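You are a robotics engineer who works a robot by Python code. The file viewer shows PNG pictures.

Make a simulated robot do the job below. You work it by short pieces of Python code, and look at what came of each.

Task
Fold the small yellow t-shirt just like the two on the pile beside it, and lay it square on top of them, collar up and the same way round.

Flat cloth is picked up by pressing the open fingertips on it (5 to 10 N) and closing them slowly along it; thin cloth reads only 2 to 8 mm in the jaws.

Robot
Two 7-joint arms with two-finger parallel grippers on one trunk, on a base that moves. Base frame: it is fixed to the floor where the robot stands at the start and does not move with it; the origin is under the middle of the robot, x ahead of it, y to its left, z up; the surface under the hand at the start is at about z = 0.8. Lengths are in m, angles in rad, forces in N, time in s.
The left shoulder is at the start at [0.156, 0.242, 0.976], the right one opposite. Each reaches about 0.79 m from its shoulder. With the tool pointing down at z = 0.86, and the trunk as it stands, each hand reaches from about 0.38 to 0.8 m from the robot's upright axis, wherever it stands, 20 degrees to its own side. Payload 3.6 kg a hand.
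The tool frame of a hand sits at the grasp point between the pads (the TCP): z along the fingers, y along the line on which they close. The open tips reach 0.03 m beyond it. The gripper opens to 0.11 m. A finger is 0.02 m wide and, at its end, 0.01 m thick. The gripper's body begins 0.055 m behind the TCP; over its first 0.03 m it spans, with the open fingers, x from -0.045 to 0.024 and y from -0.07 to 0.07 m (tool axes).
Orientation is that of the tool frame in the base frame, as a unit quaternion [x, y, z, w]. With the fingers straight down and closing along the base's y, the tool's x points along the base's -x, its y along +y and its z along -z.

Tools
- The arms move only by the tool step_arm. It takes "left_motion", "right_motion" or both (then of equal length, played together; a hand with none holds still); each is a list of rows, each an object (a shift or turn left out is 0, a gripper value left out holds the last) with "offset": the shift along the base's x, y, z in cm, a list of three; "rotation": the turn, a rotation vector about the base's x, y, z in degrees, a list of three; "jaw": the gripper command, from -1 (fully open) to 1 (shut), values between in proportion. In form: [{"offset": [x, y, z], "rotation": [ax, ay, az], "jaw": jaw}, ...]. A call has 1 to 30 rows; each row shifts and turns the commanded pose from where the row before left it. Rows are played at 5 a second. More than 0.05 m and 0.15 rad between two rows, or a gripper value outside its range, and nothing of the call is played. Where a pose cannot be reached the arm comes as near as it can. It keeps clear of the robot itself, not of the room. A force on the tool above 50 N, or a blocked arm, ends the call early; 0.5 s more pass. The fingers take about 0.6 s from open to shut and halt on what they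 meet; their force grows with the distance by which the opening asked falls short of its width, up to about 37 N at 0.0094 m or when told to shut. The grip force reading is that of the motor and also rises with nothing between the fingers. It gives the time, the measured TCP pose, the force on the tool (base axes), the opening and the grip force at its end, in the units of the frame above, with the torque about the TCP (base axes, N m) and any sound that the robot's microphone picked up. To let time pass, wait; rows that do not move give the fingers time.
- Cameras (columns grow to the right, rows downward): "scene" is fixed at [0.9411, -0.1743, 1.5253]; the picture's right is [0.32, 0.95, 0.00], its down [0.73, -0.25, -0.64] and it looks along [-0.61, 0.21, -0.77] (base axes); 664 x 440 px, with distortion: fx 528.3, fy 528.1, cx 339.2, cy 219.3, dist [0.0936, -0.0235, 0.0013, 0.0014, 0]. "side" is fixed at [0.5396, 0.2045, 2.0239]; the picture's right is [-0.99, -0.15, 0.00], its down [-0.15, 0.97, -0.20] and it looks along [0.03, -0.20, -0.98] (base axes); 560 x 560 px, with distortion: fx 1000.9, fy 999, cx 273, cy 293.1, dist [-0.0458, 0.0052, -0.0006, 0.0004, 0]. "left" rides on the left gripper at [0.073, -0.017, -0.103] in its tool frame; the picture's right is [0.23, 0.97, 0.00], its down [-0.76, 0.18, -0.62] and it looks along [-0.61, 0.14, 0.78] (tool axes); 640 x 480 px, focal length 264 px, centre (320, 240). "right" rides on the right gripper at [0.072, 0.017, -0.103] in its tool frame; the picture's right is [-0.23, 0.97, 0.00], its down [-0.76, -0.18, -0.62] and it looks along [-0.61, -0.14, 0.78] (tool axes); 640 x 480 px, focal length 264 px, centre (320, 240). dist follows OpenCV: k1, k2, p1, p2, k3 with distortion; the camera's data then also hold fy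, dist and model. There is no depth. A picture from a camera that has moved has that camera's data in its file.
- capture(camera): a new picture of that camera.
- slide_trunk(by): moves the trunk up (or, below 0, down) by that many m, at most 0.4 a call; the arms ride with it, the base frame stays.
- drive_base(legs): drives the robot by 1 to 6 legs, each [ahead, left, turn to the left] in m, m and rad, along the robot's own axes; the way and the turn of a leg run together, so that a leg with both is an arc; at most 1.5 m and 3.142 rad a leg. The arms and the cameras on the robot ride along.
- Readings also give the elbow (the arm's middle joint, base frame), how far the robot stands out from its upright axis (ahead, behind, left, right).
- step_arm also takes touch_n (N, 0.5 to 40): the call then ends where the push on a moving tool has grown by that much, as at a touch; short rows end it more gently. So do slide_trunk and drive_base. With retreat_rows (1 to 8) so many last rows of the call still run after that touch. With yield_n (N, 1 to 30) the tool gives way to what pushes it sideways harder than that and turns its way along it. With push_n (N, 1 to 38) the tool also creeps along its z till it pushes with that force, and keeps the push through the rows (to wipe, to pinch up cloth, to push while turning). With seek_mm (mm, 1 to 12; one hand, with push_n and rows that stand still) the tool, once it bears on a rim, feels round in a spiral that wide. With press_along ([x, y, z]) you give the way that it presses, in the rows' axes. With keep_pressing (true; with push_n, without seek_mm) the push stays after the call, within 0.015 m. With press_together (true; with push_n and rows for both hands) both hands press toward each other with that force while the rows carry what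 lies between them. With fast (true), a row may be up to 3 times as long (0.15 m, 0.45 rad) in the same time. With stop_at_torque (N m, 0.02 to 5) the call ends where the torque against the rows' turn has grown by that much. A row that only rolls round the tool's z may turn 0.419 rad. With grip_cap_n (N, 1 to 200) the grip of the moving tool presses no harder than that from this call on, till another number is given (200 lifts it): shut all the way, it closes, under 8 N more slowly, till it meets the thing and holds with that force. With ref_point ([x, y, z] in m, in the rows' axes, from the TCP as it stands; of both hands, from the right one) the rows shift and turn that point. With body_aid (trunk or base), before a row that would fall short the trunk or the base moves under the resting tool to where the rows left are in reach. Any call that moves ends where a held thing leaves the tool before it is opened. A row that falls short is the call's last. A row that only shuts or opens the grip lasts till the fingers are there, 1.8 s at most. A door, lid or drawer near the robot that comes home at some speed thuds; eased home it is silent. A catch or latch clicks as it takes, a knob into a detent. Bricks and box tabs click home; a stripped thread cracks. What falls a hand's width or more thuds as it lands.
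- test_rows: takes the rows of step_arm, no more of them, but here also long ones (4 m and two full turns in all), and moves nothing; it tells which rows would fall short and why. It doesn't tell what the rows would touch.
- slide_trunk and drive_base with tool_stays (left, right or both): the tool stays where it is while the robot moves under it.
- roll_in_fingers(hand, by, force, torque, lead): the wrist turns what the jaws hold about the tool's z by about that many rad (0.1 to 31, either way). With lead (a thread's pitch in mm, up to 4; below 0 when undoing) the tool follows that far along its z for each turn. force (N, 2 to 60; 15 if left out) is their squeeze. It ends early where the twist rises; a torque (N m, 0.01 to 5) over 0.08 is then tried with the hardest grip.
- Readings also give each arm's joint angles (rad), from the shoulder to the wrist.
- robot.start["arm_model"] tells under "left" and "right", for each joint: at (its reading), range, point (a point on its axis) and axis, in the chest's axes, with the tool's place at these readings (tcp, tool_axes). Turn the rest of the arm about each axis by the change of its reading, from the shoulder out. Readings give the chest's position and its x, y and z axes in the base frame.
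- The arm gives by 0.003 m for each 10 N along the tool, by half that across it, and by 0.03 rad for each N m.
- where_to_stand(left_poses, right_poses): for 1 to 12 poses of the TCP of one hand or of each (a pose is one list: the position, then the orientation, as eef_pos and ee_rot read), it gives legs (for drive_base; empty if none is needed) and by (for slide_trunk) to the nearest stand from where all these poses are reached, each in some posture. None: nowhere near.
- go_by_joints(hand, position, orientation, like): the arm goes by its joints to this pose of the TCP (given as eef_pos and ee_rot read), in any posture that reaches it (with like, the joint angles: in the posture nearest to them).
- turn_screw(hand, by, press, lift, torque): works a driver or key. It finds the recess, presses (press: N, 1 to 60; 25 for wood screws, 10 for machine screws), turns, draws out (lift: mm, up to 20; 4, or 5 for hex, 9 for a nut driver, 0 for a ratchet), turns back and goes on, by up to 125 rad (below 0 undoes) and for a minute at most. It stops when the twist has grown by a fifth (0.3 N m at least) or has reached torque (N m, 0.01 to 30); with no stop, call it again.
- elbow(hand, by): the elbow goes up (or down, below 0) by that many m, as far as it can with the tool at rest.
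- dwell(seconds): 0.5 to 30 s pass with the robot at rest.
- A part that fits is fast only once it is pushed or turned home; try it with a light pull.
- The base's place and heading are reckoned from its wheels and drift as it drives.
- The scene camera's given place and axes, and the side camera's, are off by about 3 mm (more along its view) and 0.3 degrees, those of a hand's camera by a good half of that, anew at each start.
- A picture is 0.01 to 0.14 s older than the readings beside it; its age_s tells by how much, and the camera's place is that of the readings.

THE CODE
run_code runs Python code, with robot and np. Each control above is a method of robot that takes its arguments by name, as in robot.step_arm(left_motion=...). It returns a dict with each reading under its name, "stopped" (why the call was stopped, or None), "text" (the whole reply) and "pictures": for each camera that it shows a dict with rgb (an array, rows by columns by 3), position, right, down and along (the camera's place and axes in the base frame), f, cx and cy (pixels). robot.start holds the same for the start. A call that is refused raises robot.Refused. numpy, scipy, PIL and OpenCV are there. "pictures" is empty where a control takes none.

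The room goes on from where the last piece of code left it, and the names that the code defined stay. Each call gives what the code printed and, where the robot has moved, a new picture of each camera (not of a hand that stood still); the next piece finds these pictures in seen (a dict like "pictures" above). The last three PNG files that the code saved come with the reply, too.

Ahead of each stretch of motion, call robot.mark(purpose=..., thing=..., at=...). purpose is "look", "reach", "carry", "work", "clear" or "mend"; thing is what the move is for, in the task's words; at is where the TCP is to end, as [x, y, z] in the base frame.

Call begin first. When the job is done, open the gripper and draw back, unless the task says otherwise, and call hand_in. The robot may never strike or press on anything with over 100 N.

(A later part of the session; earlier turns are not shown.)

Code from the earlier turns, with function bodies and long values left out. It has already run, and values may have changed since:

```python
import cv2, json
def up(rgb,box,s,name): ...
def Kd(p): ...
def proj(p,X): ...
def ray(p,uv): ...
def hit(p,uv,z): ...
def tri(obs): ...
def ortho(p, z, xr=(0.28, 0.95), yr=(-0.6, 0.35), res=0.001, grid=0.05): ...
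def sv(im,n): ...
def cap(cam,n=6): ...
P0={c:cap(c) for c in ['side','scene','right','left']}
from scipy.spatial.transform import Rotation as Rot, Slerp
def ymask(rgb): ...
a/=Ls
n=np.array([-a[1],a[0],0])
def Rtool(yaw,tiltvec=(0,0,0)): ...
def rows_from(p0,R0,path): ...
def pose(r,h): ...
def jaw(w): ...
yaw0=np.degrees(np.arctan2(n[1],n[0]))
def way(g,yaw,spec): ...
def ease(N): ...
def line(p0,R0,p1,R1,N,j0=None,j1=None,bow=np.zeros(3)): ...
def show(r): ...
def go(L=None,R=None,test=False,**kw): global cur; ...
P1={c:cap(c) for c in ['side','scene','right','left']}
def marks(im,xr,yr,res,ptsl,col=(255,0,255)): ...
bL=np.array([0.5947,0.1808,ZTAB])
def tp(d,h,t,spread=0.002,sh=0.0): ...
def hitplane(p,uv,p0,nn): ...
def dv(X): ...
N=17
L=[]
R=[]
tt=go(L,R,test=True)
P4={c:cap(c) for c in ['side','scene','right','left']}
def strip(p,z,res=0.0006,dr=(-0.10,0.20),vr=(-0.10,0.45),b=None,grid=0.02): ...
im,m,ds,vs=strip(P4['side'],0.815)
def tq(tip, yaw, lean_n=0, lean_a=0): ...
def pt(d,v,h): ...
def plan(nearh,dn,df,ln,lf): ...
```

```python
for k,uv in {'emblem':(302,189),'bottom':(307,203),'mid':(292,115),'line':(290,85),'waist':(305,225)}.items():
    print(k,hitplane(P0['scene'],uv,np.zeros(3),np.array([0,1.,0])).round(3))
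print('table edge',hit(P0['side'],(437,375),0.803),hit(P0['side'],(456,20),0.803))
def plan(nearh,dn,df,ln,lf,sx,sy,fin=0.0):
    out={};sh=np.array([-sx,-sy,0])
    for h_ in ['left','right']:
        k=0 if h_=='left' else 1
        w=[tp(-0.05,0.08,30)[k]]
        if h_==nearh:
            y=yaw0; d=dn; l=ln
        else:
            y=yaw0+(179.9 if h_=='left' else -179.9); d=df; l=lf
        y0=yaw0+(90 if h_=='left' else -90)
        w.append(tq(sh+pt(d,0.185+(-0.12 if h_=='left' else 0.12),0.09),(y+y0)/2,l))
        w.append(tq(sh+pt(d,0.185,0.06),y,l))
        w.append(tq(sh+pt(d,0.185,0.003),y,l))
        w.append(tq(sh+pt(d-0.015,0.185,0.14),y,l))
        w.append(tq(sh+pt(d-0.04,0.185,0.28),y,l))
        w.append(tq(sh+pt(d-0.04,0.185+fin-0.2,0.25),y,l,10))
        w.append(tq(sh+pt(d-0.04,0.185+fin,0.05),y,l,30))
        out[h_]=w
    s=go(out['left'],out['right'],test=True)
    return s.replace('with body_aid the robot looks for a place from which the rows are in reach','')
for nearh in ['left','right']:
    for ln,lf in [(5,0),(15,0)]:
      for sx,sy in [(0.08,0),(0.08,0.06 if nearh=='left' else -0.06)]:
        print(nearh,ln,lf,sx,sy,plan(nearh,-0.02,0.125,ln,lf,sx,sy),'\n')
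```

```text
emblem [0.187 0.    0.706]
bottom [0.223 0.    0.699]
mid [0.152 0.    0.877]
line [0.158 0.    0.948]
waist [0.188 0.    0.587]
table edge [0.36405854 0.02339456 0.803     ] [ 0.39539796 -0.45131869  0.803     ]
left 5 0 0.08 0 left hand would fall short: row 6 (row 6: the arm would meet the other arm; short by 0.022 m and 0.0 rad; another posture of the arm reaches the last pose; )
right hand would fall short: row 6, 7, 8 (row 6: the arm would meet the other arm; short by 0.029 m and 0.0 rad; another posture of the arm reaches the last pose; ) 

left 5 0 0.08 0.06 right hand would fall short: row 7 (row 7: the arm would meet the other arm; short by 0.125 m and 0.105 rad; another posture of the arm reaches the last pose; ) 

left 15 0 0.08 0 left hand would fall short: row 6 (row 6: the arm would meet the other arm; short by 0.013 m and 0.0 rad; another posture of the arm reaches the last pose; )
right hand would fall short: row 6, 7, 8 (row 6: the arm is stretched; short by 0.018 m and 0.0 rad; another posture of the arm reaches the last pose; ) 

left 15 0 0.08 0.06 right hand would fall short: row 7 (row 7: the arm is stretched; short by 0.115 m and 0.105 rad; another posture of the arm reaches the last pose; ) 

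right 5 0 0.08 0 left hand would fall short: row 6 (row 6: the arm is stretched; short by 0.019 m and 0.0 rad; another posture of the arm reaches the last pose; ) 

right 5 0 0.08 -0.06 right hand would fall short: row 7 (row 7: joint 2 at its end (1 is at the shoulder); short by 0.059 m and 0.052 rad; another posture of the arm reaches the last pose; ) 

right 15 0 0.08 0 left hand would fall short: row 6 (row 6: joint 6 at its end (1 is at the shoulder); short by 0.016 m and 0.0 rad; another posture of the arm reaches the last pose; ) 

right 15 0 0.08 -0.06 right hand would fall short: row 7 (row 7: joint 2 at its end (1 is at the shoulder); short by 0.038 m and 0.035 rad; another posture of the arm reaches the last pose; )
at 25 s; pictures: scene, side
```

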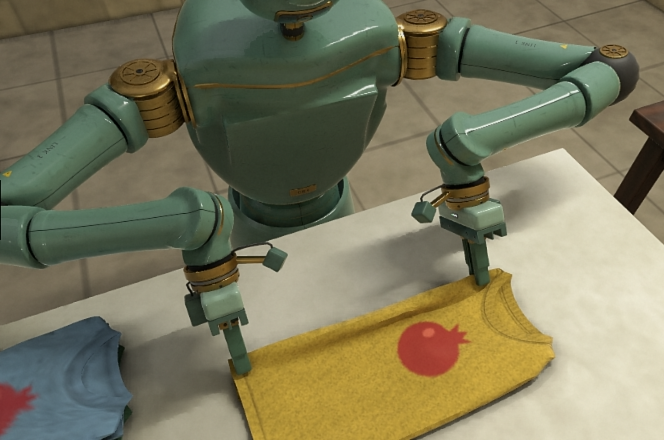

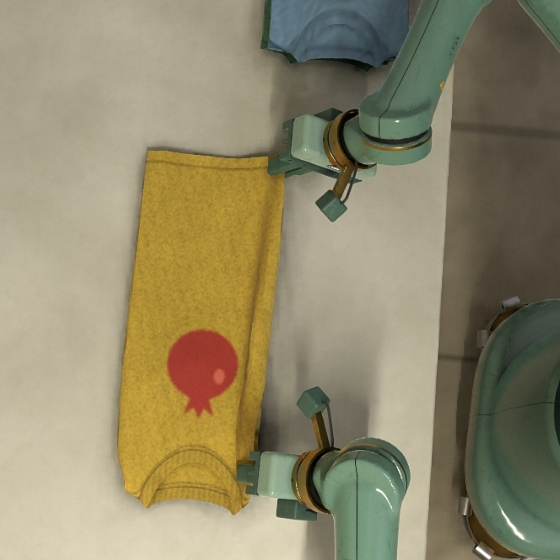

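```python
L=[];R=[]
def addp(d,h,t,j,sp=0.001):
    l,rr=tp(d,h,t,sp);L.append((l[0],l[1],j));R.append((rr[0],rr[1],j))
addp(-0.014,0.016,37,1);addp(-0.012,0.012,38,1);addp(-0.012,0.011,38,1)
for w in [0.016,0.028,0.040,0.052]:
    addp(-0.012,0.011+(w-0.005)/2*np.sin(np.radians(38))*0.9,38,jaw(w))
addp(-0.014,0.025,38,jaw(0.054))
for s in ease(7):
    addp(-0.014-0.05*s,0.025+0.06*s,38-14*s*s,jaw(0.054+0.016*s))
tt=go(L,R,test=True);print(tt)
if 'every row' in tt:
    robot.mark(purpose='clear',thing='small yellow t-shirt (let go of the side fold)',at=[float(x) for x in L[-1][0]])
    r=go(L,R);show(r)
```

```text
every row is in reach
None t 28.1
left [0.5183 0.1775 0.9166] [ 0.712 -0.671  0.144 -0.151] F [0.3, 0.2, -0.5] open 0.0696 grip 0.0 q [2.269, 0.829, -1.48, 2.244, -2.306, 2.019, -0.778]
right [ 0.5359 -0.2008  0.9169] [0.669 0.713 0.155 0.143] F [0.1, -0.3, -0.4] open 0.07 grip 0.0 q [2.129, 0.913, -1.337, 2.204, -2.354, 2.035, -1.042]
at 28 s; pictures: scene, right, left, side
```

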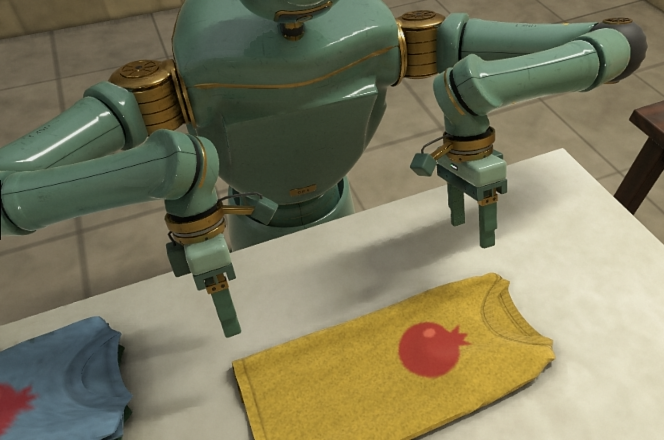

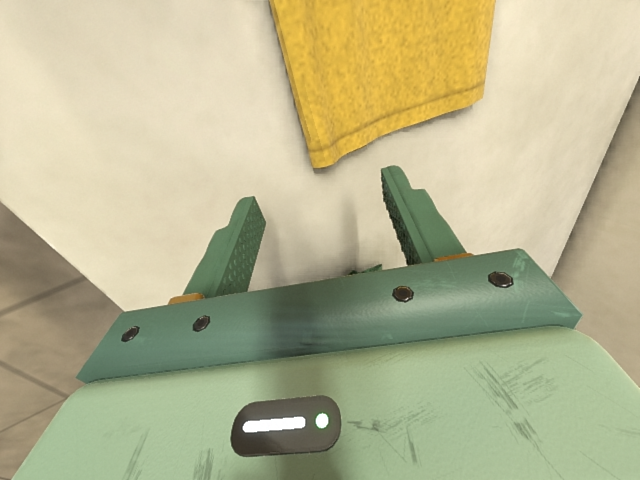

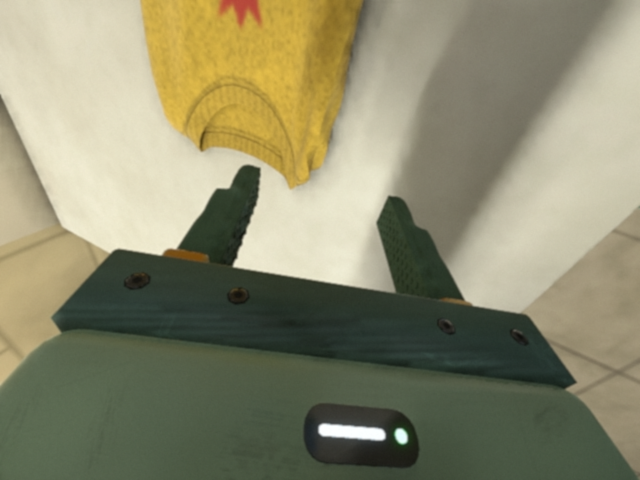

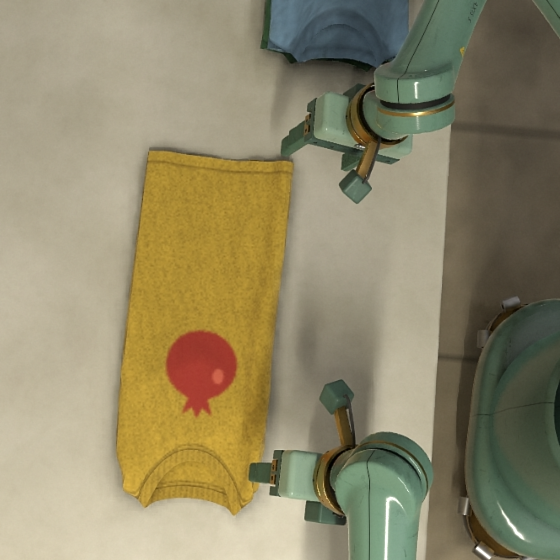

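```python
P5={c:cap(c) for c in ['side','scene','right','left']}
im,m,ds,vs=strip(P5['side'],0.812);sv(im,'a.png')
for v in [0.03,0.08,0.13,0.185,0.22,0.28,0.34,0.39]:
    col=m[:,np.argmin(abs(vs-v))]*(ds>-0.06);i=np.where(col)[0]
    if len(i):print(v,'far %.4f near %.4f w %.4f'%(ds[i[0]],ds[i[-1]],ds[i[0]]-ds[i[-1]]))
for d in [-0.02,-0.008,0.02,0.045,0.096,0.12]:
    row=m[np.argmin(abs(ds-d))];i=np.where(row)[0];print(d,'v %.4f .. %.4f'%(vs[i[0]],vs[i[-1]]))
up(P5['scene']['rgb'],(210,250,580,440),3,'b.png')
A=cv2.resize(P5['left']['rgb'][0:200,120:400],None,fx=2.5,fy=2.5,interpolation=cv2.INTER_CUBIC)
B=cv2.resize(P5['right']['rgb'][0:200,250:530],None,fx=2.5,fy=2.5,interpolation=cv2.INTER_CUBIC)
sv(np.hstack([A,B]),'c.png')
```

```text
0.03 far 0.1412 near -0.0352 w 0.1764
0.08 far 0.1442 near -0.0364 w 0.1806
0.13 far 0.1448 near -0.0352 w 0.1800
0.185 far 0.1454 near -0.0358 w 0.1812
0.22 far 0.1454 near -0.0364 w 0.1818
0.28 far 0.1454 near -0.0394 w 0.1848
0.34 far 0.1448 near -0.0406 w 0.1854
0.39 far 0.1436 near -0.0412 w 0.1848
-0.02 v -0.0346 .. 0.3974
-0.008 v -0.0466 .. 0.3962
0.02 v -0.0334 .. 0.3938
0.045 v -0.0310 .. 0.3932
0.096 v -0.0466 .. 0.3956
0.12 v -0.0322 .. 0.3980
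at 28 s; pictures: a.png, b.png, c.png
```

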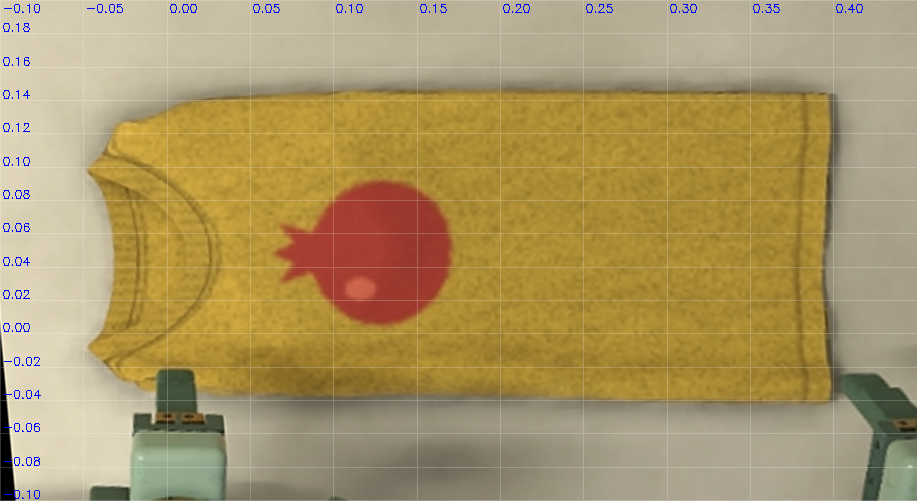

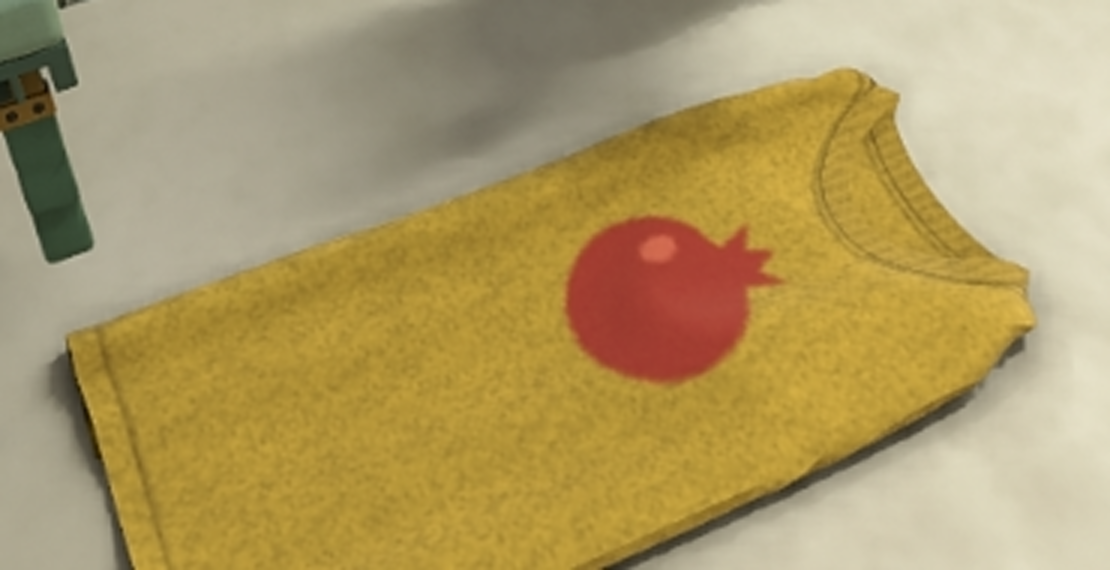

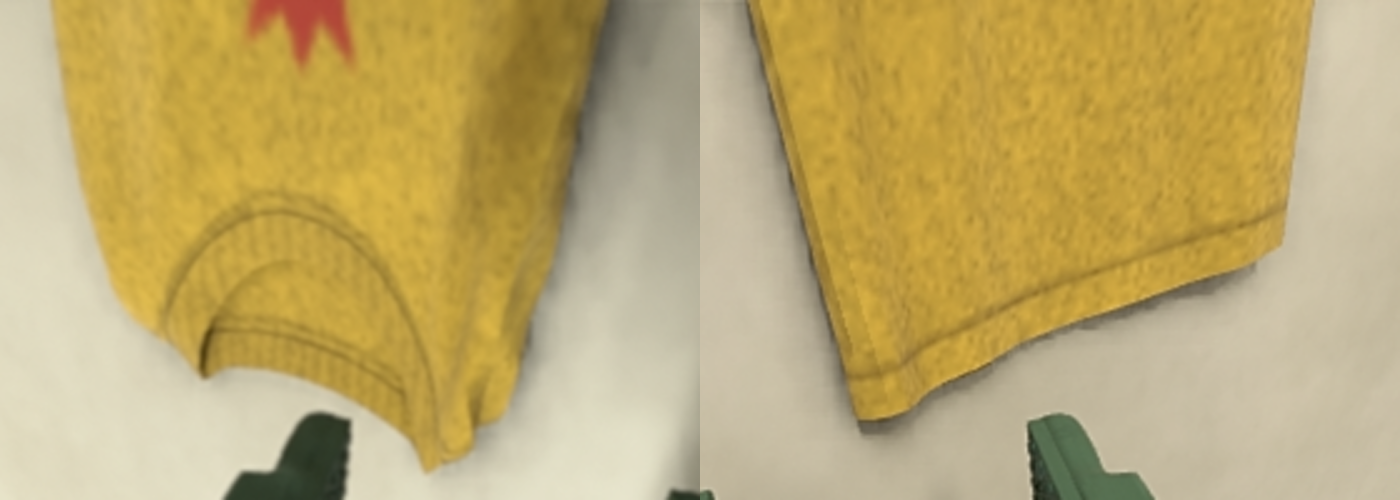

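```python
print('collar near',tri([(P5['side'],(234.5,515)),(P5['scene'],(509,281))]))
print('collar far',tri([(P5['side'],(143,508)),(P5['scene'],(552.5,339))]))
VM=0.181;DN=-0.017;DF=0.124
def plan2(sx,sy,ln,lf,hl,dl,steps=None):
    out={};sh=np.array([-sx,-sy,0])
    for h_ in ['left','right']:
        w=[]
        if h_=='right': y=yaw0; d=DN; l=ln; y0=yaw0-90
        else: y=yaw0+179.9; d=DF; l=lf; y0=yaw0+90
        w.append(tq(sh+pt(d,VM+(-0.12 if h_=='left' else 0.12),0.09),(y+y0)/2,l))
        w.append(tq(sh+pt(d,VM,0.05),y,l))
        w.append(tq(sh+pt(d,VM,0.003),y,l))
        w.append(tq(sh+pt(d-0.01,VM,0.12),y,l))
        w.append(tq(sh+pt(d-0.025,VM,0.19),y,l))
        w.append(tq(sh+pt(d+dl,VM,hl),y,l))
        if steps:
            for dd,vv,hh,la in steps: w.append(tq(sh+pt(d+dd,VM+vv,hh),y,l,la))
        out[h_]=w
    s=go(out['left'],out['right'],test=True)
    return s.replace('with body_aid the robot looks for a place from which the rows are in reach','')
for args in [(0.07,0,4,0,0.26,-0.04),(0.07,0,4,0,0.26,-0.07),(0.07,0,4,0,0.26,-0.10),(0.07,-0.04,4,0,0.26,-0.04),(0.07,-0.04,4,0,0.26,-0.07),(0.08,-0.04,4,0,0.27,-0.05),(0.07,-0.04,0,0,0.26,-0.07),(0.07,0,10,5,0.27,-0.05)]:
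    print(args,plan2(*args),'\n')
```

```text
collar near (array([0.5839, 0.229 , 0.815 ]), [0.0024, 0.0024])
collar far (array([0.6915, 0.2368, 0.8143]), [0.0011, 0.0011])
(0.07, 0, 4, 0, 0.26, -0.04) left hand would fall short: row 6 (row 6: the arm is stretched; short by 0.01 m and 0.0 rad; the last pose is in reach with the trunk moved by 0.05 m; ) 

(0.07, 0, 4, 0, 0.26, -0.07) every row is in reach 

(0.07, 0, 4, 0, 0.26, -0.1) every row is in reach 

(0.07, -0.04, 4, 0, 0.26, -0.04) every row is in reach 

(0.07, -0.04, 4, 0, 0.26, -0.07) every row is in reach 

(0.08, -0.04, 4, 0, 0.27, -0.05) every row is in reach 

(0.07, -0.04, 0, 0, 0.26, -0.07) every row is in reach 

(0.07, 0, 10, 5, 0.27, -0.05) every row is in reach
at 28 s; pictures: scene, side
```

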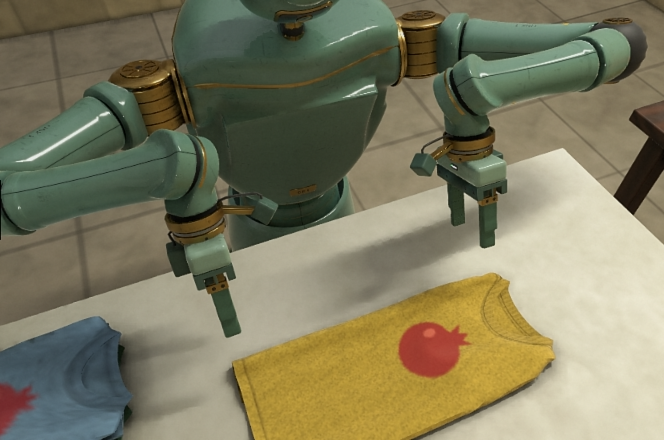

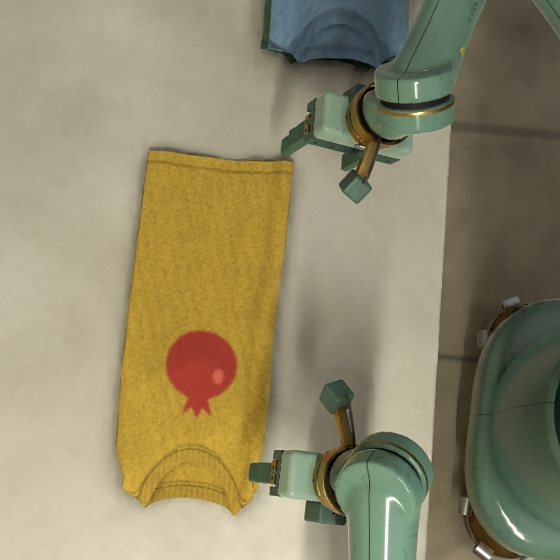

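```python
for sy,dd,v0,la in [(-0.03,-0.06,0.0,30),(-0.03,-0.06,-0.05,30),(-0.03,-0.06,-0.1,30),(-0.03,-0.09,-0.05,30),(-0.03,-0.04,-0.1,30),(-0.03,-0.09,-0.1,30)]:
    st=[(dd,v0,0.25,0),(dd,v0+0.07,0.19,10),(dd,v0+0.14,0.12,20),(dd,v0+0.21,0.045,la),(dd,v0+0.25,0.11,la)]
    print(sy,dd,v0,la,plan2(0.07,sy,4,0,0.26,dd,st),'\n')
```

```text
-0.03 -0.06 0.0 30 left hand would fall short: row 9, 10, 11 (row 9: joint 2 at its end (1 is at the shoulder); short by 0.092 m and 0.157 rad; no clear posture reaches the last pose from here; it does with the base 0.0 m ahead and -0.3 to the left; ) 

-0.03 -0.06 -0.05 30 left hand would fall short: row 9, 10, 11 (row 9: joint 2 at its end (1 is at the shoulder); short by 0.023 m and 0.035 rad; no clear posture reaches the last pose from here; it does with the base 0.141 m ahead and -0.141 to the left and the trunk moved by 0.15; ) 

-0.03 -0.06 -0.1 30 left hand would fall short: row 10, 11 (row 10: joint 2 at its end (1 is at the shoulder); short by 0.066 m and 0.105 rad; no clear posture reaches the last pose from here; it does with the base 0.0 m ahead and -0.2 to the left; ) 

-0.03 -0.09 -0.05 30 left hand would fall short: row 10, 11 (row 10: joint 2 at its end (1 is at the shoulder); short by 0.102 m and 0.175 rad; no clear posture reaches the last pose from here; it does with the base 0.0 m ahead and -0.2 to the left; ) 

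-0.03 -0.04 -0.1 30 left hand would fall short: row 10, 11 (row 10: joint 2, 5 at its end (1 is at the shoulder); short by 0.084 m and 0.14 rad; no clear posture reaches the last pose from here; it does with the base 0.141 m ahead and -0.141 to the left; ) 

-0.03 -0.09 -0.1 30 left hand would fall short: row 10, 11 (row 10: joint 2 at its end (1 is at the shoulder); short by 0.042 m and 0.07 rad; no clear posture reaches the last pose from here; it does with the base 0.0 m ahead and -0.2 to the left; )
at 28 s; pictures: scene, side
```

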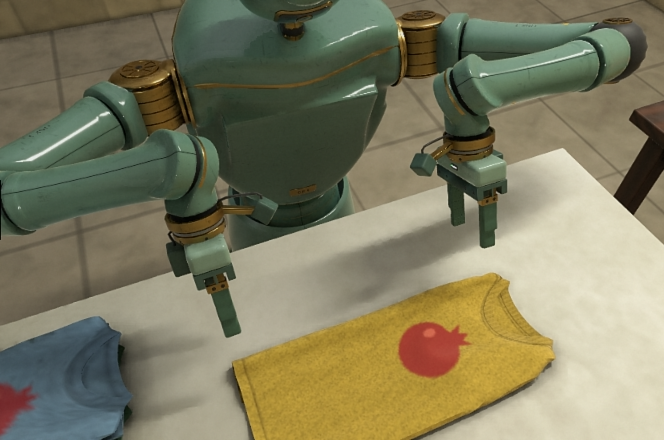

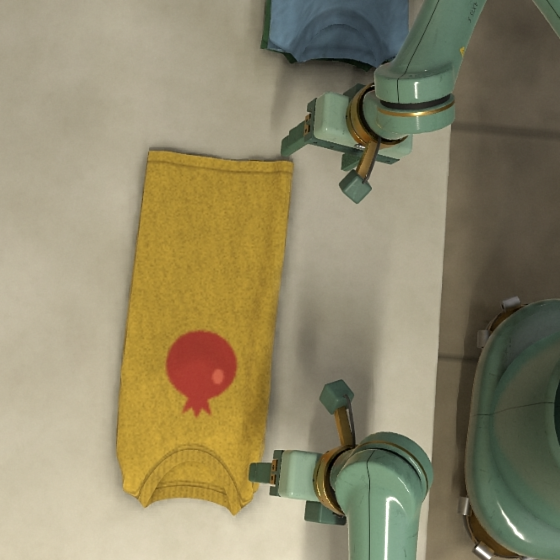

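```python
def plan3(stand,nearh,ln,hl,dl,vl,laL,laR,stroke=0.205,verbose=False):
    bx,by,hd=stand;Rb=Rot.from_euler('z',hd,degrees=True)
    def T(q): return (Rb.inv().apply(q[0]-np.array([bx,by,0])),Rb.inv()*q[1],None)
    out={}
    for h_ in ['left','right']:
        y0=yaw0+(90 if h_=='left' else -90)
        if h_==nearh: y=yaw0; d=DN; l=ln
        else: y=yaw0+(179.9 if h_=='left' else -179.9); d=DF; l=0
        la=laL if h_=='left' else laR
        w=[tq(pt(d,VM+(-0.12 if h_=='left' else 0.12),0.09),(y+y0)/2,l),tq(pt(d,VM,0.05),y,l),tq(pt(d,VM,0.003),y,l),
           tq(pt(d-0.005,VM+vl*0.2,0.12),y,l),tq(pt(d+dl*0.4,VM+vl*0.6,0.19),y,l,la[0]*0.6),tq(pt(d+dl,VM+vl,hl),y,l,la[0])]
        for s in [1/3,2/3,1]: w.append(tq(pt(d+dl,VM+vl+stroke*s,hl+(0.045-hl)*s),y,l,la[0]+(la[1]-la[0])*s))
        w.append(tq(pt(d+dl,VM+vl+stroke+0.04,0.11),y,l,la[1]*0.7))
        out[h_]=[T(q) for q in w]
    s=go(out['left'],out['right'],test=True)
    import re
    return s if verbose else ' | '.join(re.sub(r'(short by [\d.]+ m and [\d.]+ rad).*',r'\1',x) for x in s.split('\n'))
for stand in [(0.05,-0.12,0),(0.05,-0.16,0),(0.05,-0.20,0),(0.07,-0.16,0),(0.07,-0.20,0),(0.03,-0.18,0)]:
    for dl in [-0.04,-0.08]:
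        print(stand,dl,plan3(stand,'right',4,0.255,dl,0,(0,25),(10,30)))
```

```text
(0.05, -0.12, 0) -0.04 left hand would fall short: row 8, 9, 10 (row 8: joint 2 at its end (1 is at the shoulder); short by 0.014 m and 0.017 rad
(0.05, -0.12, 0) -0.08 left hand would fall short: row 9, 10 (row 9: joint 2 at its end (1 is at the shoulder); short by 0.057 m and 0.087 rad
(0.05, -0.16, 0) -0.04 left hand would fall short: row 9, 10 (row 9: joint 2 at its end (1 is at the shoulder); short by 0.064 m and 0.087 rad
(0.05, -0.16, 0) -0.08 left hand would fall short: row 9, 10 (row 9: joint 2, 5 at its end (1 is at the shoulder); short by 0.011 m and 0.017 rad
(0.05, -0.2, 0) -0.04 left hand would fall short: row 9, 10 (row 9: joint 2, 5 at its end (1 is at the shoulder); short by 0.012 m and 0.017 rad | right hand would fall short: row 2, 3, 4, 5, 6 (row 2: joint 2 at its end (1 is at the shoulder); short by 0.02 m and 0.122 rad
(0.05, -0.2, 0) -0.08 right hand would fall short: row 2, 3, 4, 5 (row 2: joint 2 at its end (1 is at the shoulder); short by 0.02 m and 0.122 rad
(0.07, -0.16, 0) -0.04 left hand would fall short: row 9, 10 (row 9: joint 2 at its end (1 is at the shoulder); short by 0.033 m and 0.052 rad
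(0.07, -0.16, 0) -0.08 left hand would fall short: row 10 (row 10: joint 2 at its end (1 is at the shoulder); short by 0.055 m and 0.105 rad
(0.07, -0.2, 0) -0.04 left hand would fall short: row 10 (row 10: joint 2 at its end (1 is at the shoulder); short by 0.039 m and 0.07 rad | right hand would fall short: row 2, 3, 4, 5, 6 (row 2: joint 2 at its end (1 is at the shoulder); short by 0.013 m and 0.07 rad
(0.07, -0.2, 0) -0.08 right hand would fall short: row 2, 3, 4, 5 (row 2: joint 2 at its end (1 is at the shoulder); short by 0.013 m and 0.07 rad
(0.03, -0.18, 0) -0.04 left hand would fall short: row 9, 10 (row 9: joint 2 at its end (1 is at the shoulder); short by 0.078 m and 0.122 rad | right hand would fall short: row 2, 3, 4, 5, 6 (row 2: joint 2 at its end (1 is at the shoulder); short by 0.007 m and 0.035 rad
(0.03, -0.18, 0) -0.08 left hand would fall short: row 9, 10 (row 9: joint 2, 5 at its end (1 is at the shoulder); short by 0.01 m and 0.017 rad | right hand would fall short: row 2, 3, 4, 5 (row 2: joint 2 at its end (1 is at the shoulder); short by 0.007 m and 0.035 rad
at 28 s; pictures: scene, side
```

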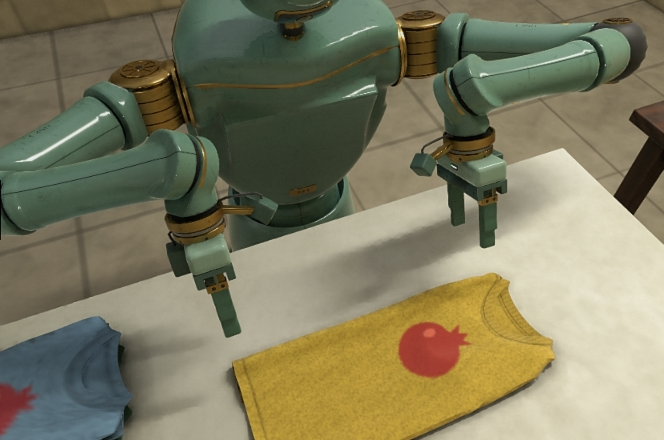

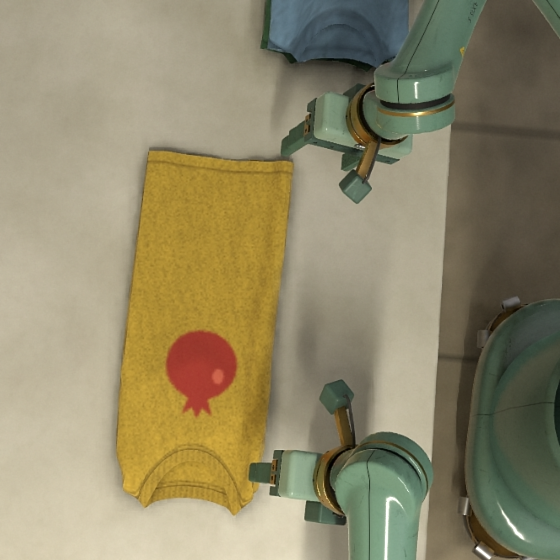

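```python
for stand in [(0.07,-0.14,0),(0.07,-0.16,0),(0.06,-0.2,6)]:
    for dl,vl in [(-0.10,0),(-0.12,0),(-0.10,-0.03),(-0.08,-0.03)]:
        print(stand,dl,vl,plan3(stand,'right',4,0.265,dl,vl,(0,28),(8,30),0.22))
```

```text
(0.07, -0.14, 0) -0.1 0 left hand would fall short: row 9, 10 (row 9: joint 2 at its end (1 is at the shoulder); short by 0.032 m and 0.052 rad
(0.07, -0.14, 0) -0.12 0 left hand would fall short: row 9, 10 (row 9: joint 2 at its end (1 is at the shoulder); short by 0.021 m and 0.035 rad
(0.07, -0.14, 0) -0.1 -0.03 left hand would fall short: row 10 (row 10: joint 2, 5, 6 at its end (1 is at the shoulder); short by 0.049 m and 0.105 rad
(0.07, -0.14, 0) -0.08 -0.03 left hand would fall short: row 9, 10 (row 9: joint 2 at its end (1 is at the shoulder); short by 0.011 m and 0.017 rad
(0.07, -0.16, 0) -0.1 0 left hand would fall short: row 9, 10 (row 9: joint 2 at its end (1 is at the shoulder); short by 0.011 m and 0.017 rad
(0.07, -0.16, 0) -0.12 0 left hand would fall short: row 10 (row 10: joint 2, 6 at its end (1 is at the shoulder); short by 0.058 m and 0.105 rad
(0.07, -0.16, 0) -0.1 -0.03 every row is in reach
(0.07, -0.16, 0) -0.08 -0.03 left hand would fall short: row 10 (row 10: joint 2, 5, 6 at its end (1 is at the shoulder); short by 0.035 m and 0.07 rad
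(0.06, -0.2, 6) -0.1 0 left hand would fall short: row 9, 10 (row 9: joint 2 at its end (1 is at the shoulder); short by 0.032 m and 0.052 rad
(0.06, -0.2, 6) -0.12 0 left hand would fall short: row 9, 10 (row 9: joint 2 at its end (1 is at the shoulder); short by 0.017 m and 0.035 rad
(0.06, -0.2, 6) -0.1 -0.03 left hand would fall short: row 10 (row 10: joint 2 at its end (1 is at the shoulder); short by 0.061 m and 0.105 rad
(0.06, -0.2, 6) -0.08 -0.03 left hand would fall short: row 9, 10 (row 9: joint 2, 5 at its end (1 is at the shoulder); short by 0.011 m and 0.017 rad
at 28 s; pictures: scene, side
```

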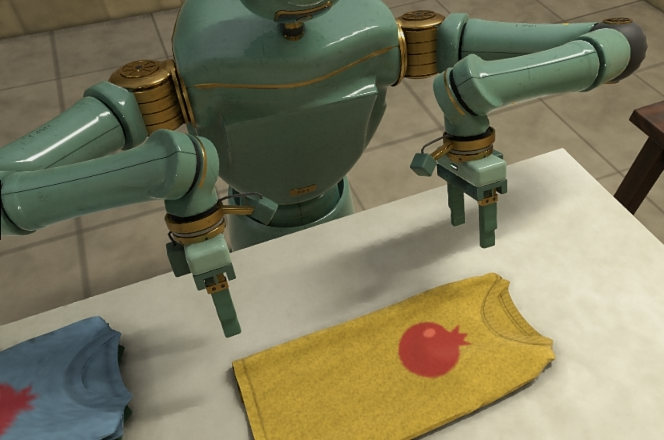

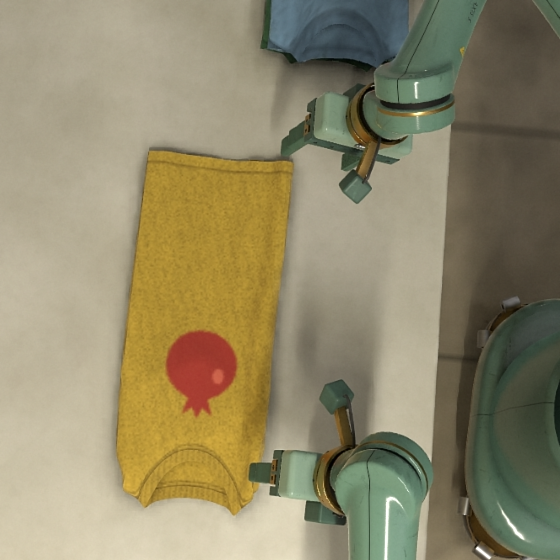

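```python
robot.mark(purpose='reach',thing='small yellow t-shirt (both edges at mid-length)',at=[float(x) for x in pt(DF,VM,0.036)])
r=robot.drive_base(legs=[[0.066,-0.156,0.0]]);cur=r;print(r['text'])
```

```text
t: 30.0
left_eef_pos: [0.585, 0.0309, 0.9162]
left_ee_rot: [0.713, -0.669, 0.144, -0.152]
left_force: [-0.1, 0.0, -0.2]
left_torque: [0.0, -0.02, -0.03]
left_opening: 0.0696
left_grasp_force: 0.1
left_joint angles: [2.269, 0.829, -1.482, 2.244, -2.306, 2.019, -0.778]
left_elbow: [0.4429, 0.3052, 1.048]
right_eef_pos: [0.6042, -0.3478, 0.9168]
right_ee_rot: [0.666, 0.715, 0.156, 0.142]
right_force: [0.1, -0.2, 0.0]
right_torque: [0.03, 0.02, 0.01]
right_opening: 0.07
right_grasp_force: 0.1
right_joint angles: [2.126, 0.915, -1.337, 2.203, -2.354, 2.032, -1.044]
right_elbow: [0.434, -0.6189, 1.0169]
trunk travel left (down, up): [-0.096, 0.667]
robot x, y, heading: [0.0669, -0.1497, -0.001]
stands out: [0.59, 0.32, 0.52, 0.54]
chest position: [0.2058, -0.1481, 0.9828]
chest axes: [[0.9234, 0.0032, -0.3838], [-0.0037, 1.0, -0.0005], [0.3838, 0.0019, 0.9234]]
at 30 s; pictures: scene, right, left, side
```

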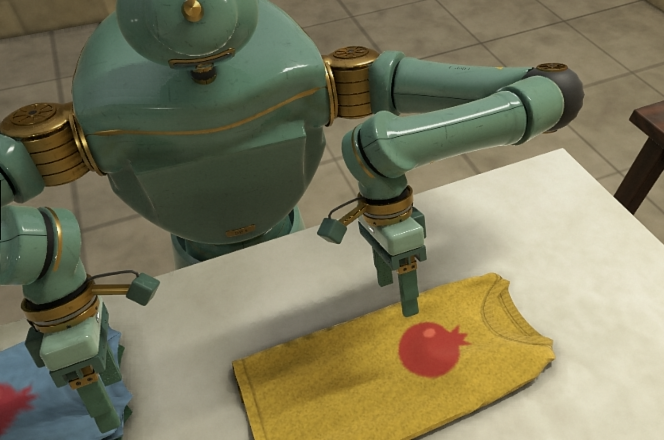

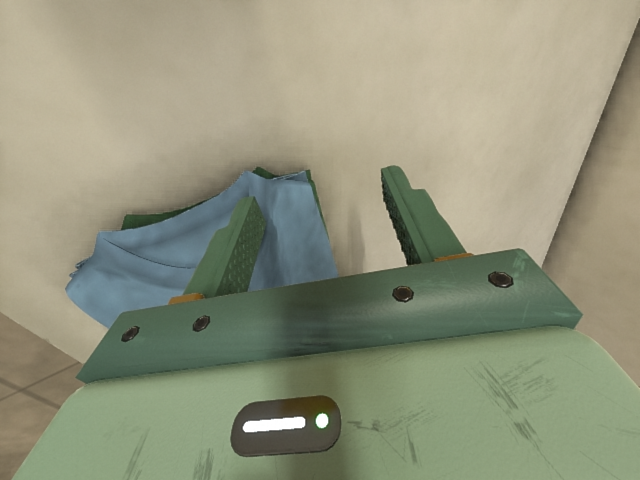

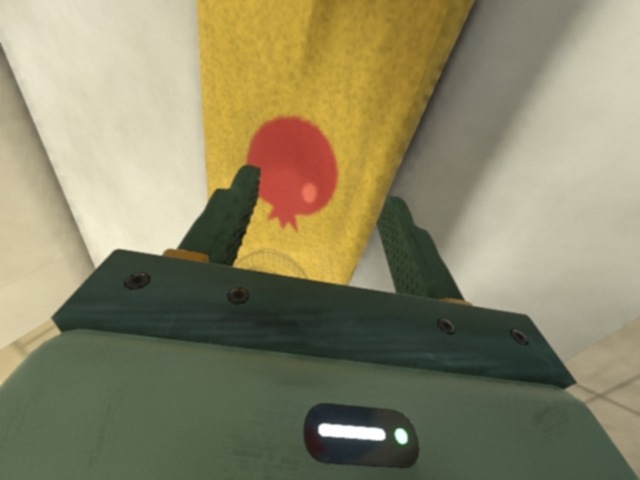

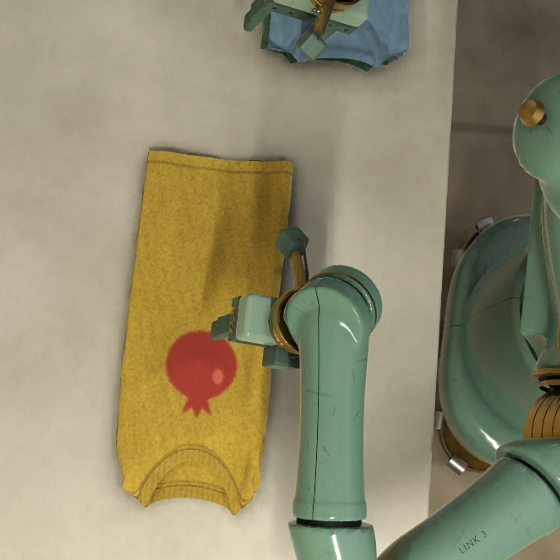

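```python
P6={c:cap(c) for c in ['side','scene','right','left']}
im,m,ds,vs=strip(P6['left'],0.812);sv(im,'a.png')
for v in [0.08,0.13,0.185,0.22]:
    col=m[:,np.argmin(abs(vs-v))];i=np.where(col)[0]
    if len(i):print(v,'far %.4f near %.4f w %.4f'%(ds[i[0]],ds[i[-1]],ds[i[0]]-ds[i[-1]]))
print('print edge L',dv(hit(P6['left'],(290,116.5),0.812)),' side',dv(hit(P6['side'],(203,330.5),0.812)))
print('highlight',tri([(P6['left'],(309,192)),(P6['side'],(218,377)),(P6['scene'],(429,332.5))]))
up(P6['right']['rgb'],(50,150,360,340),4,'b.png')
print('pile collar near',tri([(P0['side'],(376.5,68)),(P0['scene'],(121,333)),(P6['right'],(98,232))]))
print('pile collar far',tri([(P0['side'],(298.5,62.5)),(P0['scene'],(132,396)),(P6['right'],(248,170))]))
QL=tq(pt(DF,VM,0.04),yaw0+179.9,0);QR=tq(pt(DN,VM,0.04),yaw0,4)
def appr(N=20):
    pl,Rl=pose(cur,'left');pr,Rr=pose(cur,'right')
    L=[];R=[]
    t=np.arange(1,N+1)/N
    for u in t:
        sl=0.5-0.5*np.cos(np.pi*min(1,u/0.8)); sr=0.5-0.5*np.cos(np.pi*u)
        p=pl+(QL[0]-pl)*sl; p[2]=pl[2]+(QL[0][2]-pl[2])*sr**2+0.012*4*sr*(1-sr)
        L.append((p,Rot.from_rotvec((QL[1]*Rl.inv()).as_rotvec()*sl)*Rl,jaw(0.07)))
        p=pr+(QR[0]-pr)*sr+np.array([-0.02,0,0])*4*sr*(1-sr); p[2]=pr[2]+(QR[0][2]-pr[2])*sr**2+0.012*4*sr*(1-sr)
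        R.append((p,Rot.from_rotvec((QR[1]*Rr.inv()).as_rotvec()*sl)*Rr,jaw(0.07)))
    return L,R
L,R=appr();print(go(L,R,test=True))
```

```text
0.08 far 0.1436 near -0.0388 w 0.1824
0.13 far 0.1460 near -0.0370 w 0.1830
0.185 far 0.1466 near -0.0376 w 0.1842
0.22 far 0.1472 near -0.0382 w 0.1854
print edge L d 0.0569 v 0.1639  side d 0.0504 v 0.1704
highlight (array([0.6277, 0.0707, 0.8186]), [0.002, 0.0021, 0.0018])
pile collar near (array([ 0.4916, -0.3492,  0.8364]), [0.0017, 0.0022, 0.003])
pile collar far (array([ 0.5898, -0.3427,  0.832 ]), [0.0029, 0.0004, 0.003])
every row is in reach
at 30 s; pictures: scene, side, a.png, b.png
```

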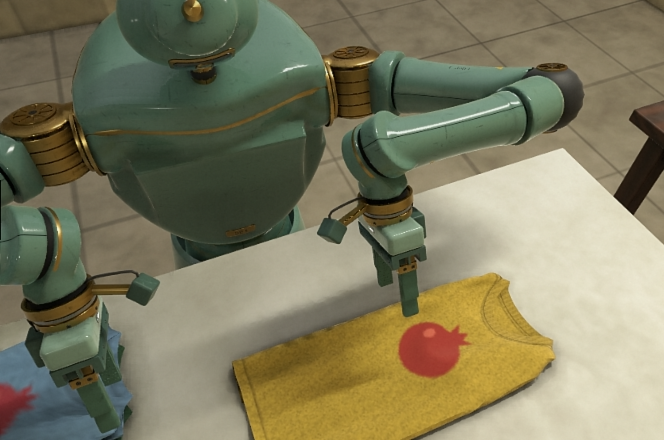

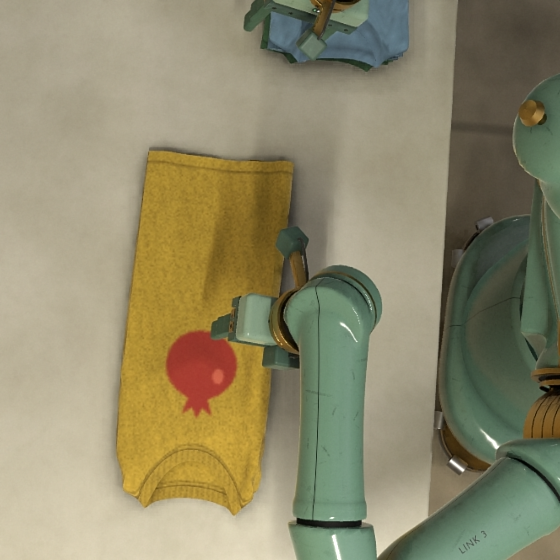

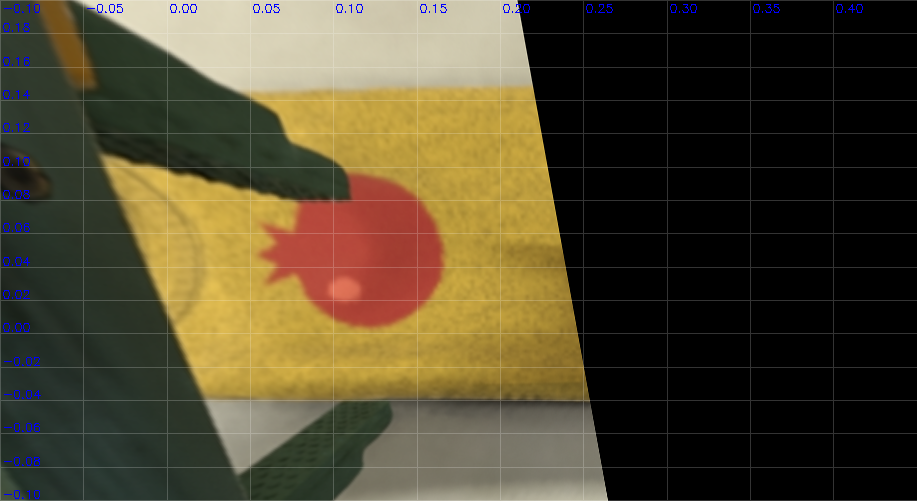

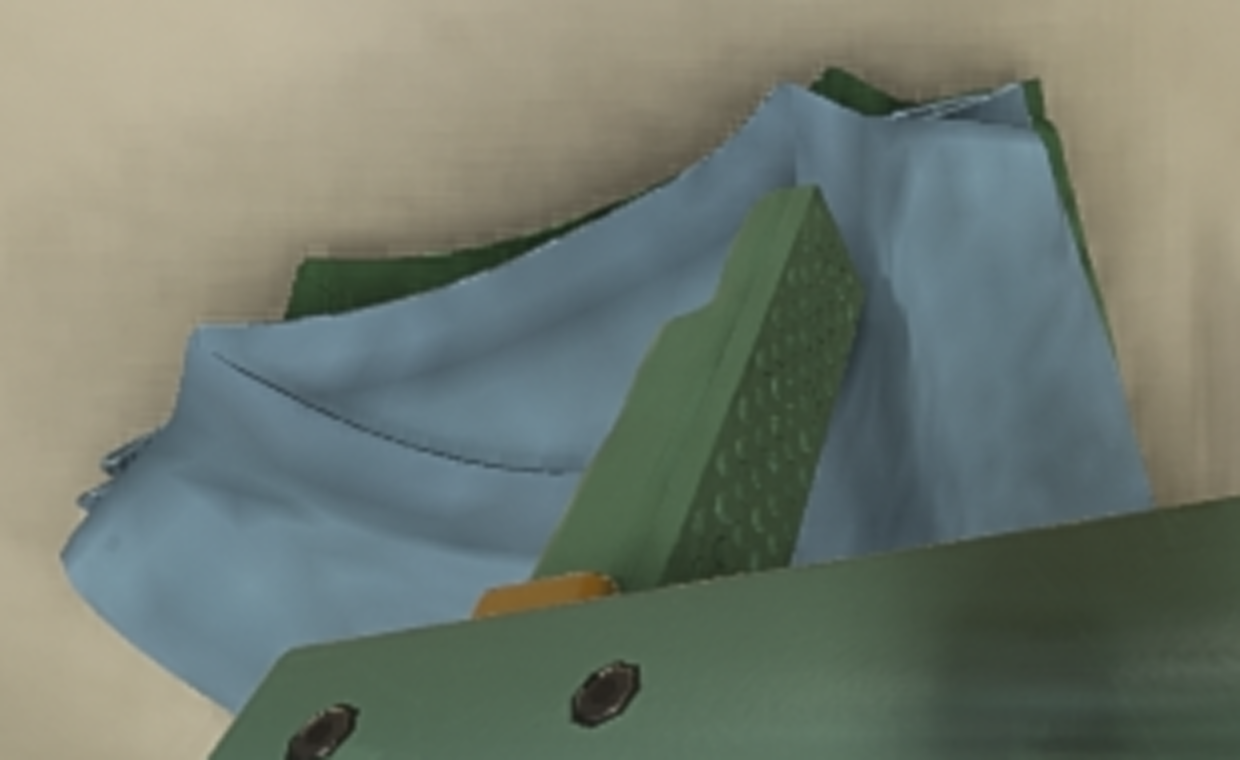

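```python
VM=0.176
QL=tq(pt(DF,VM,0.04),yaw0+179.9,0);QR=tq(pt(DN,VM,0.04),yaw0,4)
L,R=appr();tt=go(L,R,test=True);print(tt)
if 'every row' in tt:
    robot.mark(purpose='reach',thing='small yellow t-shirt (both edges at mid-length)',at=[float(x) for x in pt(DF,VM,0.036)])
    r=go(L,R);show(r);print(QL[0],QR[0])
```

```text
every row is in reach
Traceback (most recent call last):
  File "code27", line 6, in <module>
    r=go(L,R);show(r);print(QL[0],QR[0])
  File "code6", line 20, in go
    r=robot.step_arm(**args,**kw); cur=r; return r
Refused: row 7 steps farther than a row can; nothing moved
at 30 s; pictures: scene, side
```

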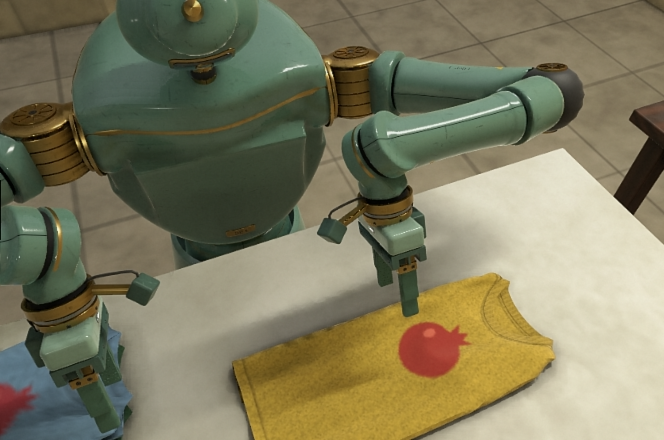

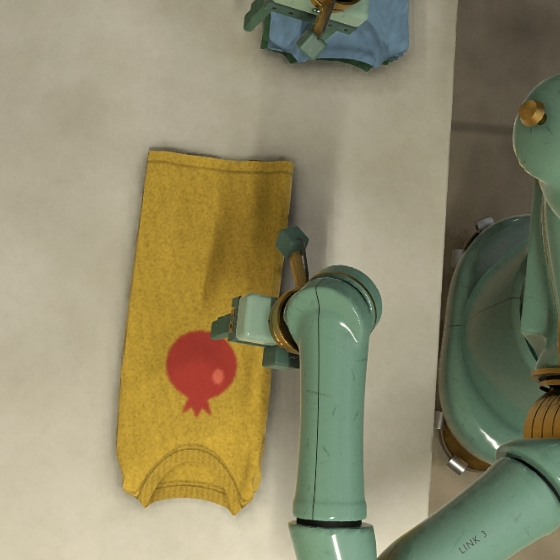

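```python
L,R=appr(23);tt=go(L,R,test=True);print(tt)
if 'every row' in tt:
    r=go(L,R);show(r);print(QL[0],QR[0])
```

```text
every row is in reach
None t 34.9
left [0.7302 0.0131 0.8741] [0.999 0.032 0.001 0.   ] F [0.1, 0.1, 0.1] open 0.0696 grip 0.0 q [2.058, 0.435, -1.429, 1.251, -2.33, 2.21, 0.103]
right [0.5876 0.0031 0.8741] [-0.031  0.999  0.002  0.034] F [0.1, -0.3, -0.1] open 0.07 grip 0.1 q [2.231, -0.264, -1.595, 1.171, -1.979, 1.911, -2.384]
[0.72991757 0.01326431 0.874     ] [0.5871297  0.00392937 0.87392692]
at 35 s; pictures: scene, right, left, side
```

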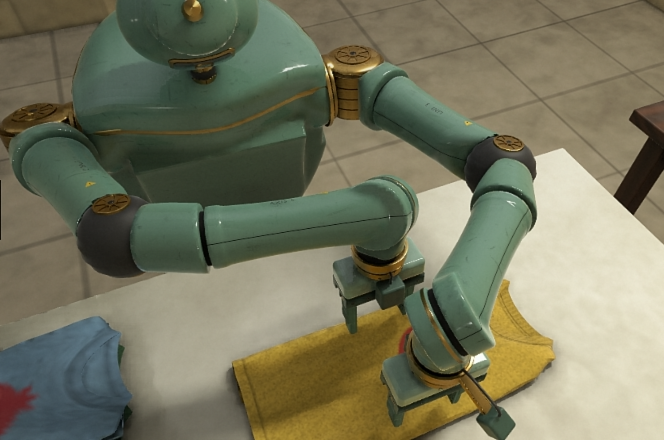

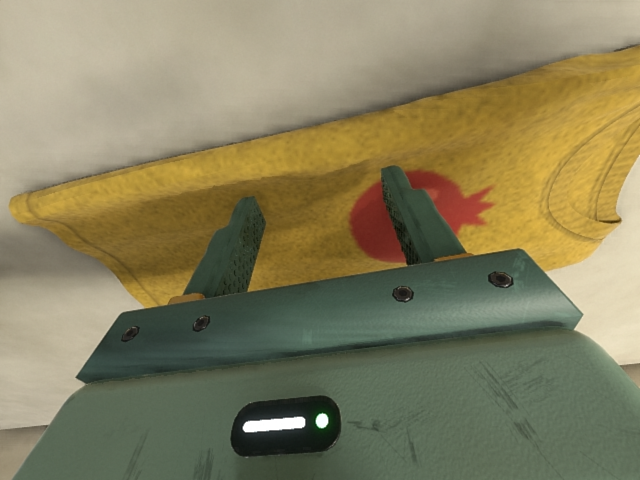

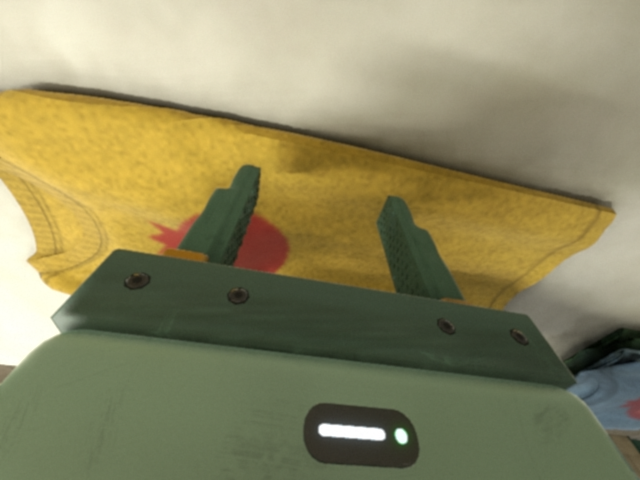

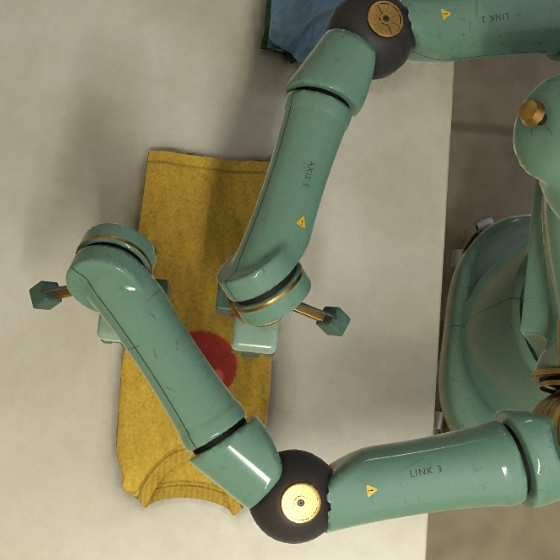

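```python
P7={c:cap(c) for c in ['side','scene','right','left']}
ims=[]
for c in ['left','right']:
    im,m,ds,vs=strip(P7[c],0.815,dr=(-0.07,0.17))
    for d in [DN,DF]:
        for dv_ in [-0.04,0,0.04]:
            cv2.drawMarker(im,(int((VM+dv_+0.10)/0.0006),int((0.17-d)/0.0006)),(255,0,255),cv2.MARKER_CROSS,10,1)
    ims.append(im)
    col=m[:,np.argmin(abs(vs-VM))];i=np.where(col)[0];print(c,ds[i[0]],ds[i[-1]])
sv(np.vstack(ims),'a.png')
X,e=tri([(P7['left'],(152,237)),(P7['right'],(495,204))]);print('crown',X,e,dv(X))
print('print edge',dv(hit(P7['left'],(289.5,246),0.812)),dv(hit(P7['right'],(349,222),0.812)))
print('hem far',dv(hit(P7['left'],(615,212),0.810)),'hem near',dv(hit(P7['right'],(10,205),0.815)))
print('collar near by L',dv(hit(P7['left'],(28,260),0.818)),'collar far by R',dv(hit(P7['right'],(622,222),0.816)))
```

```text
left 0.14660000000000042 0.02600000000000255
right 0.08900000000000144 -0.04599999999999618
crown [0.639  0.1251 0.8116] [0.0006, 0.0006] d 0.0406 v 0.0585
print edge d 0.0564 v 0.1668 d 0.0311 v 0.1657
hem far d 0.1417 v 0.3987 hem near d -0.0443 v 0.3954
collar near by L d -0.0010 v -0.0394 collar far by R d 0.0789 v -0.0392
at 35 s; pictures: a.png
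```

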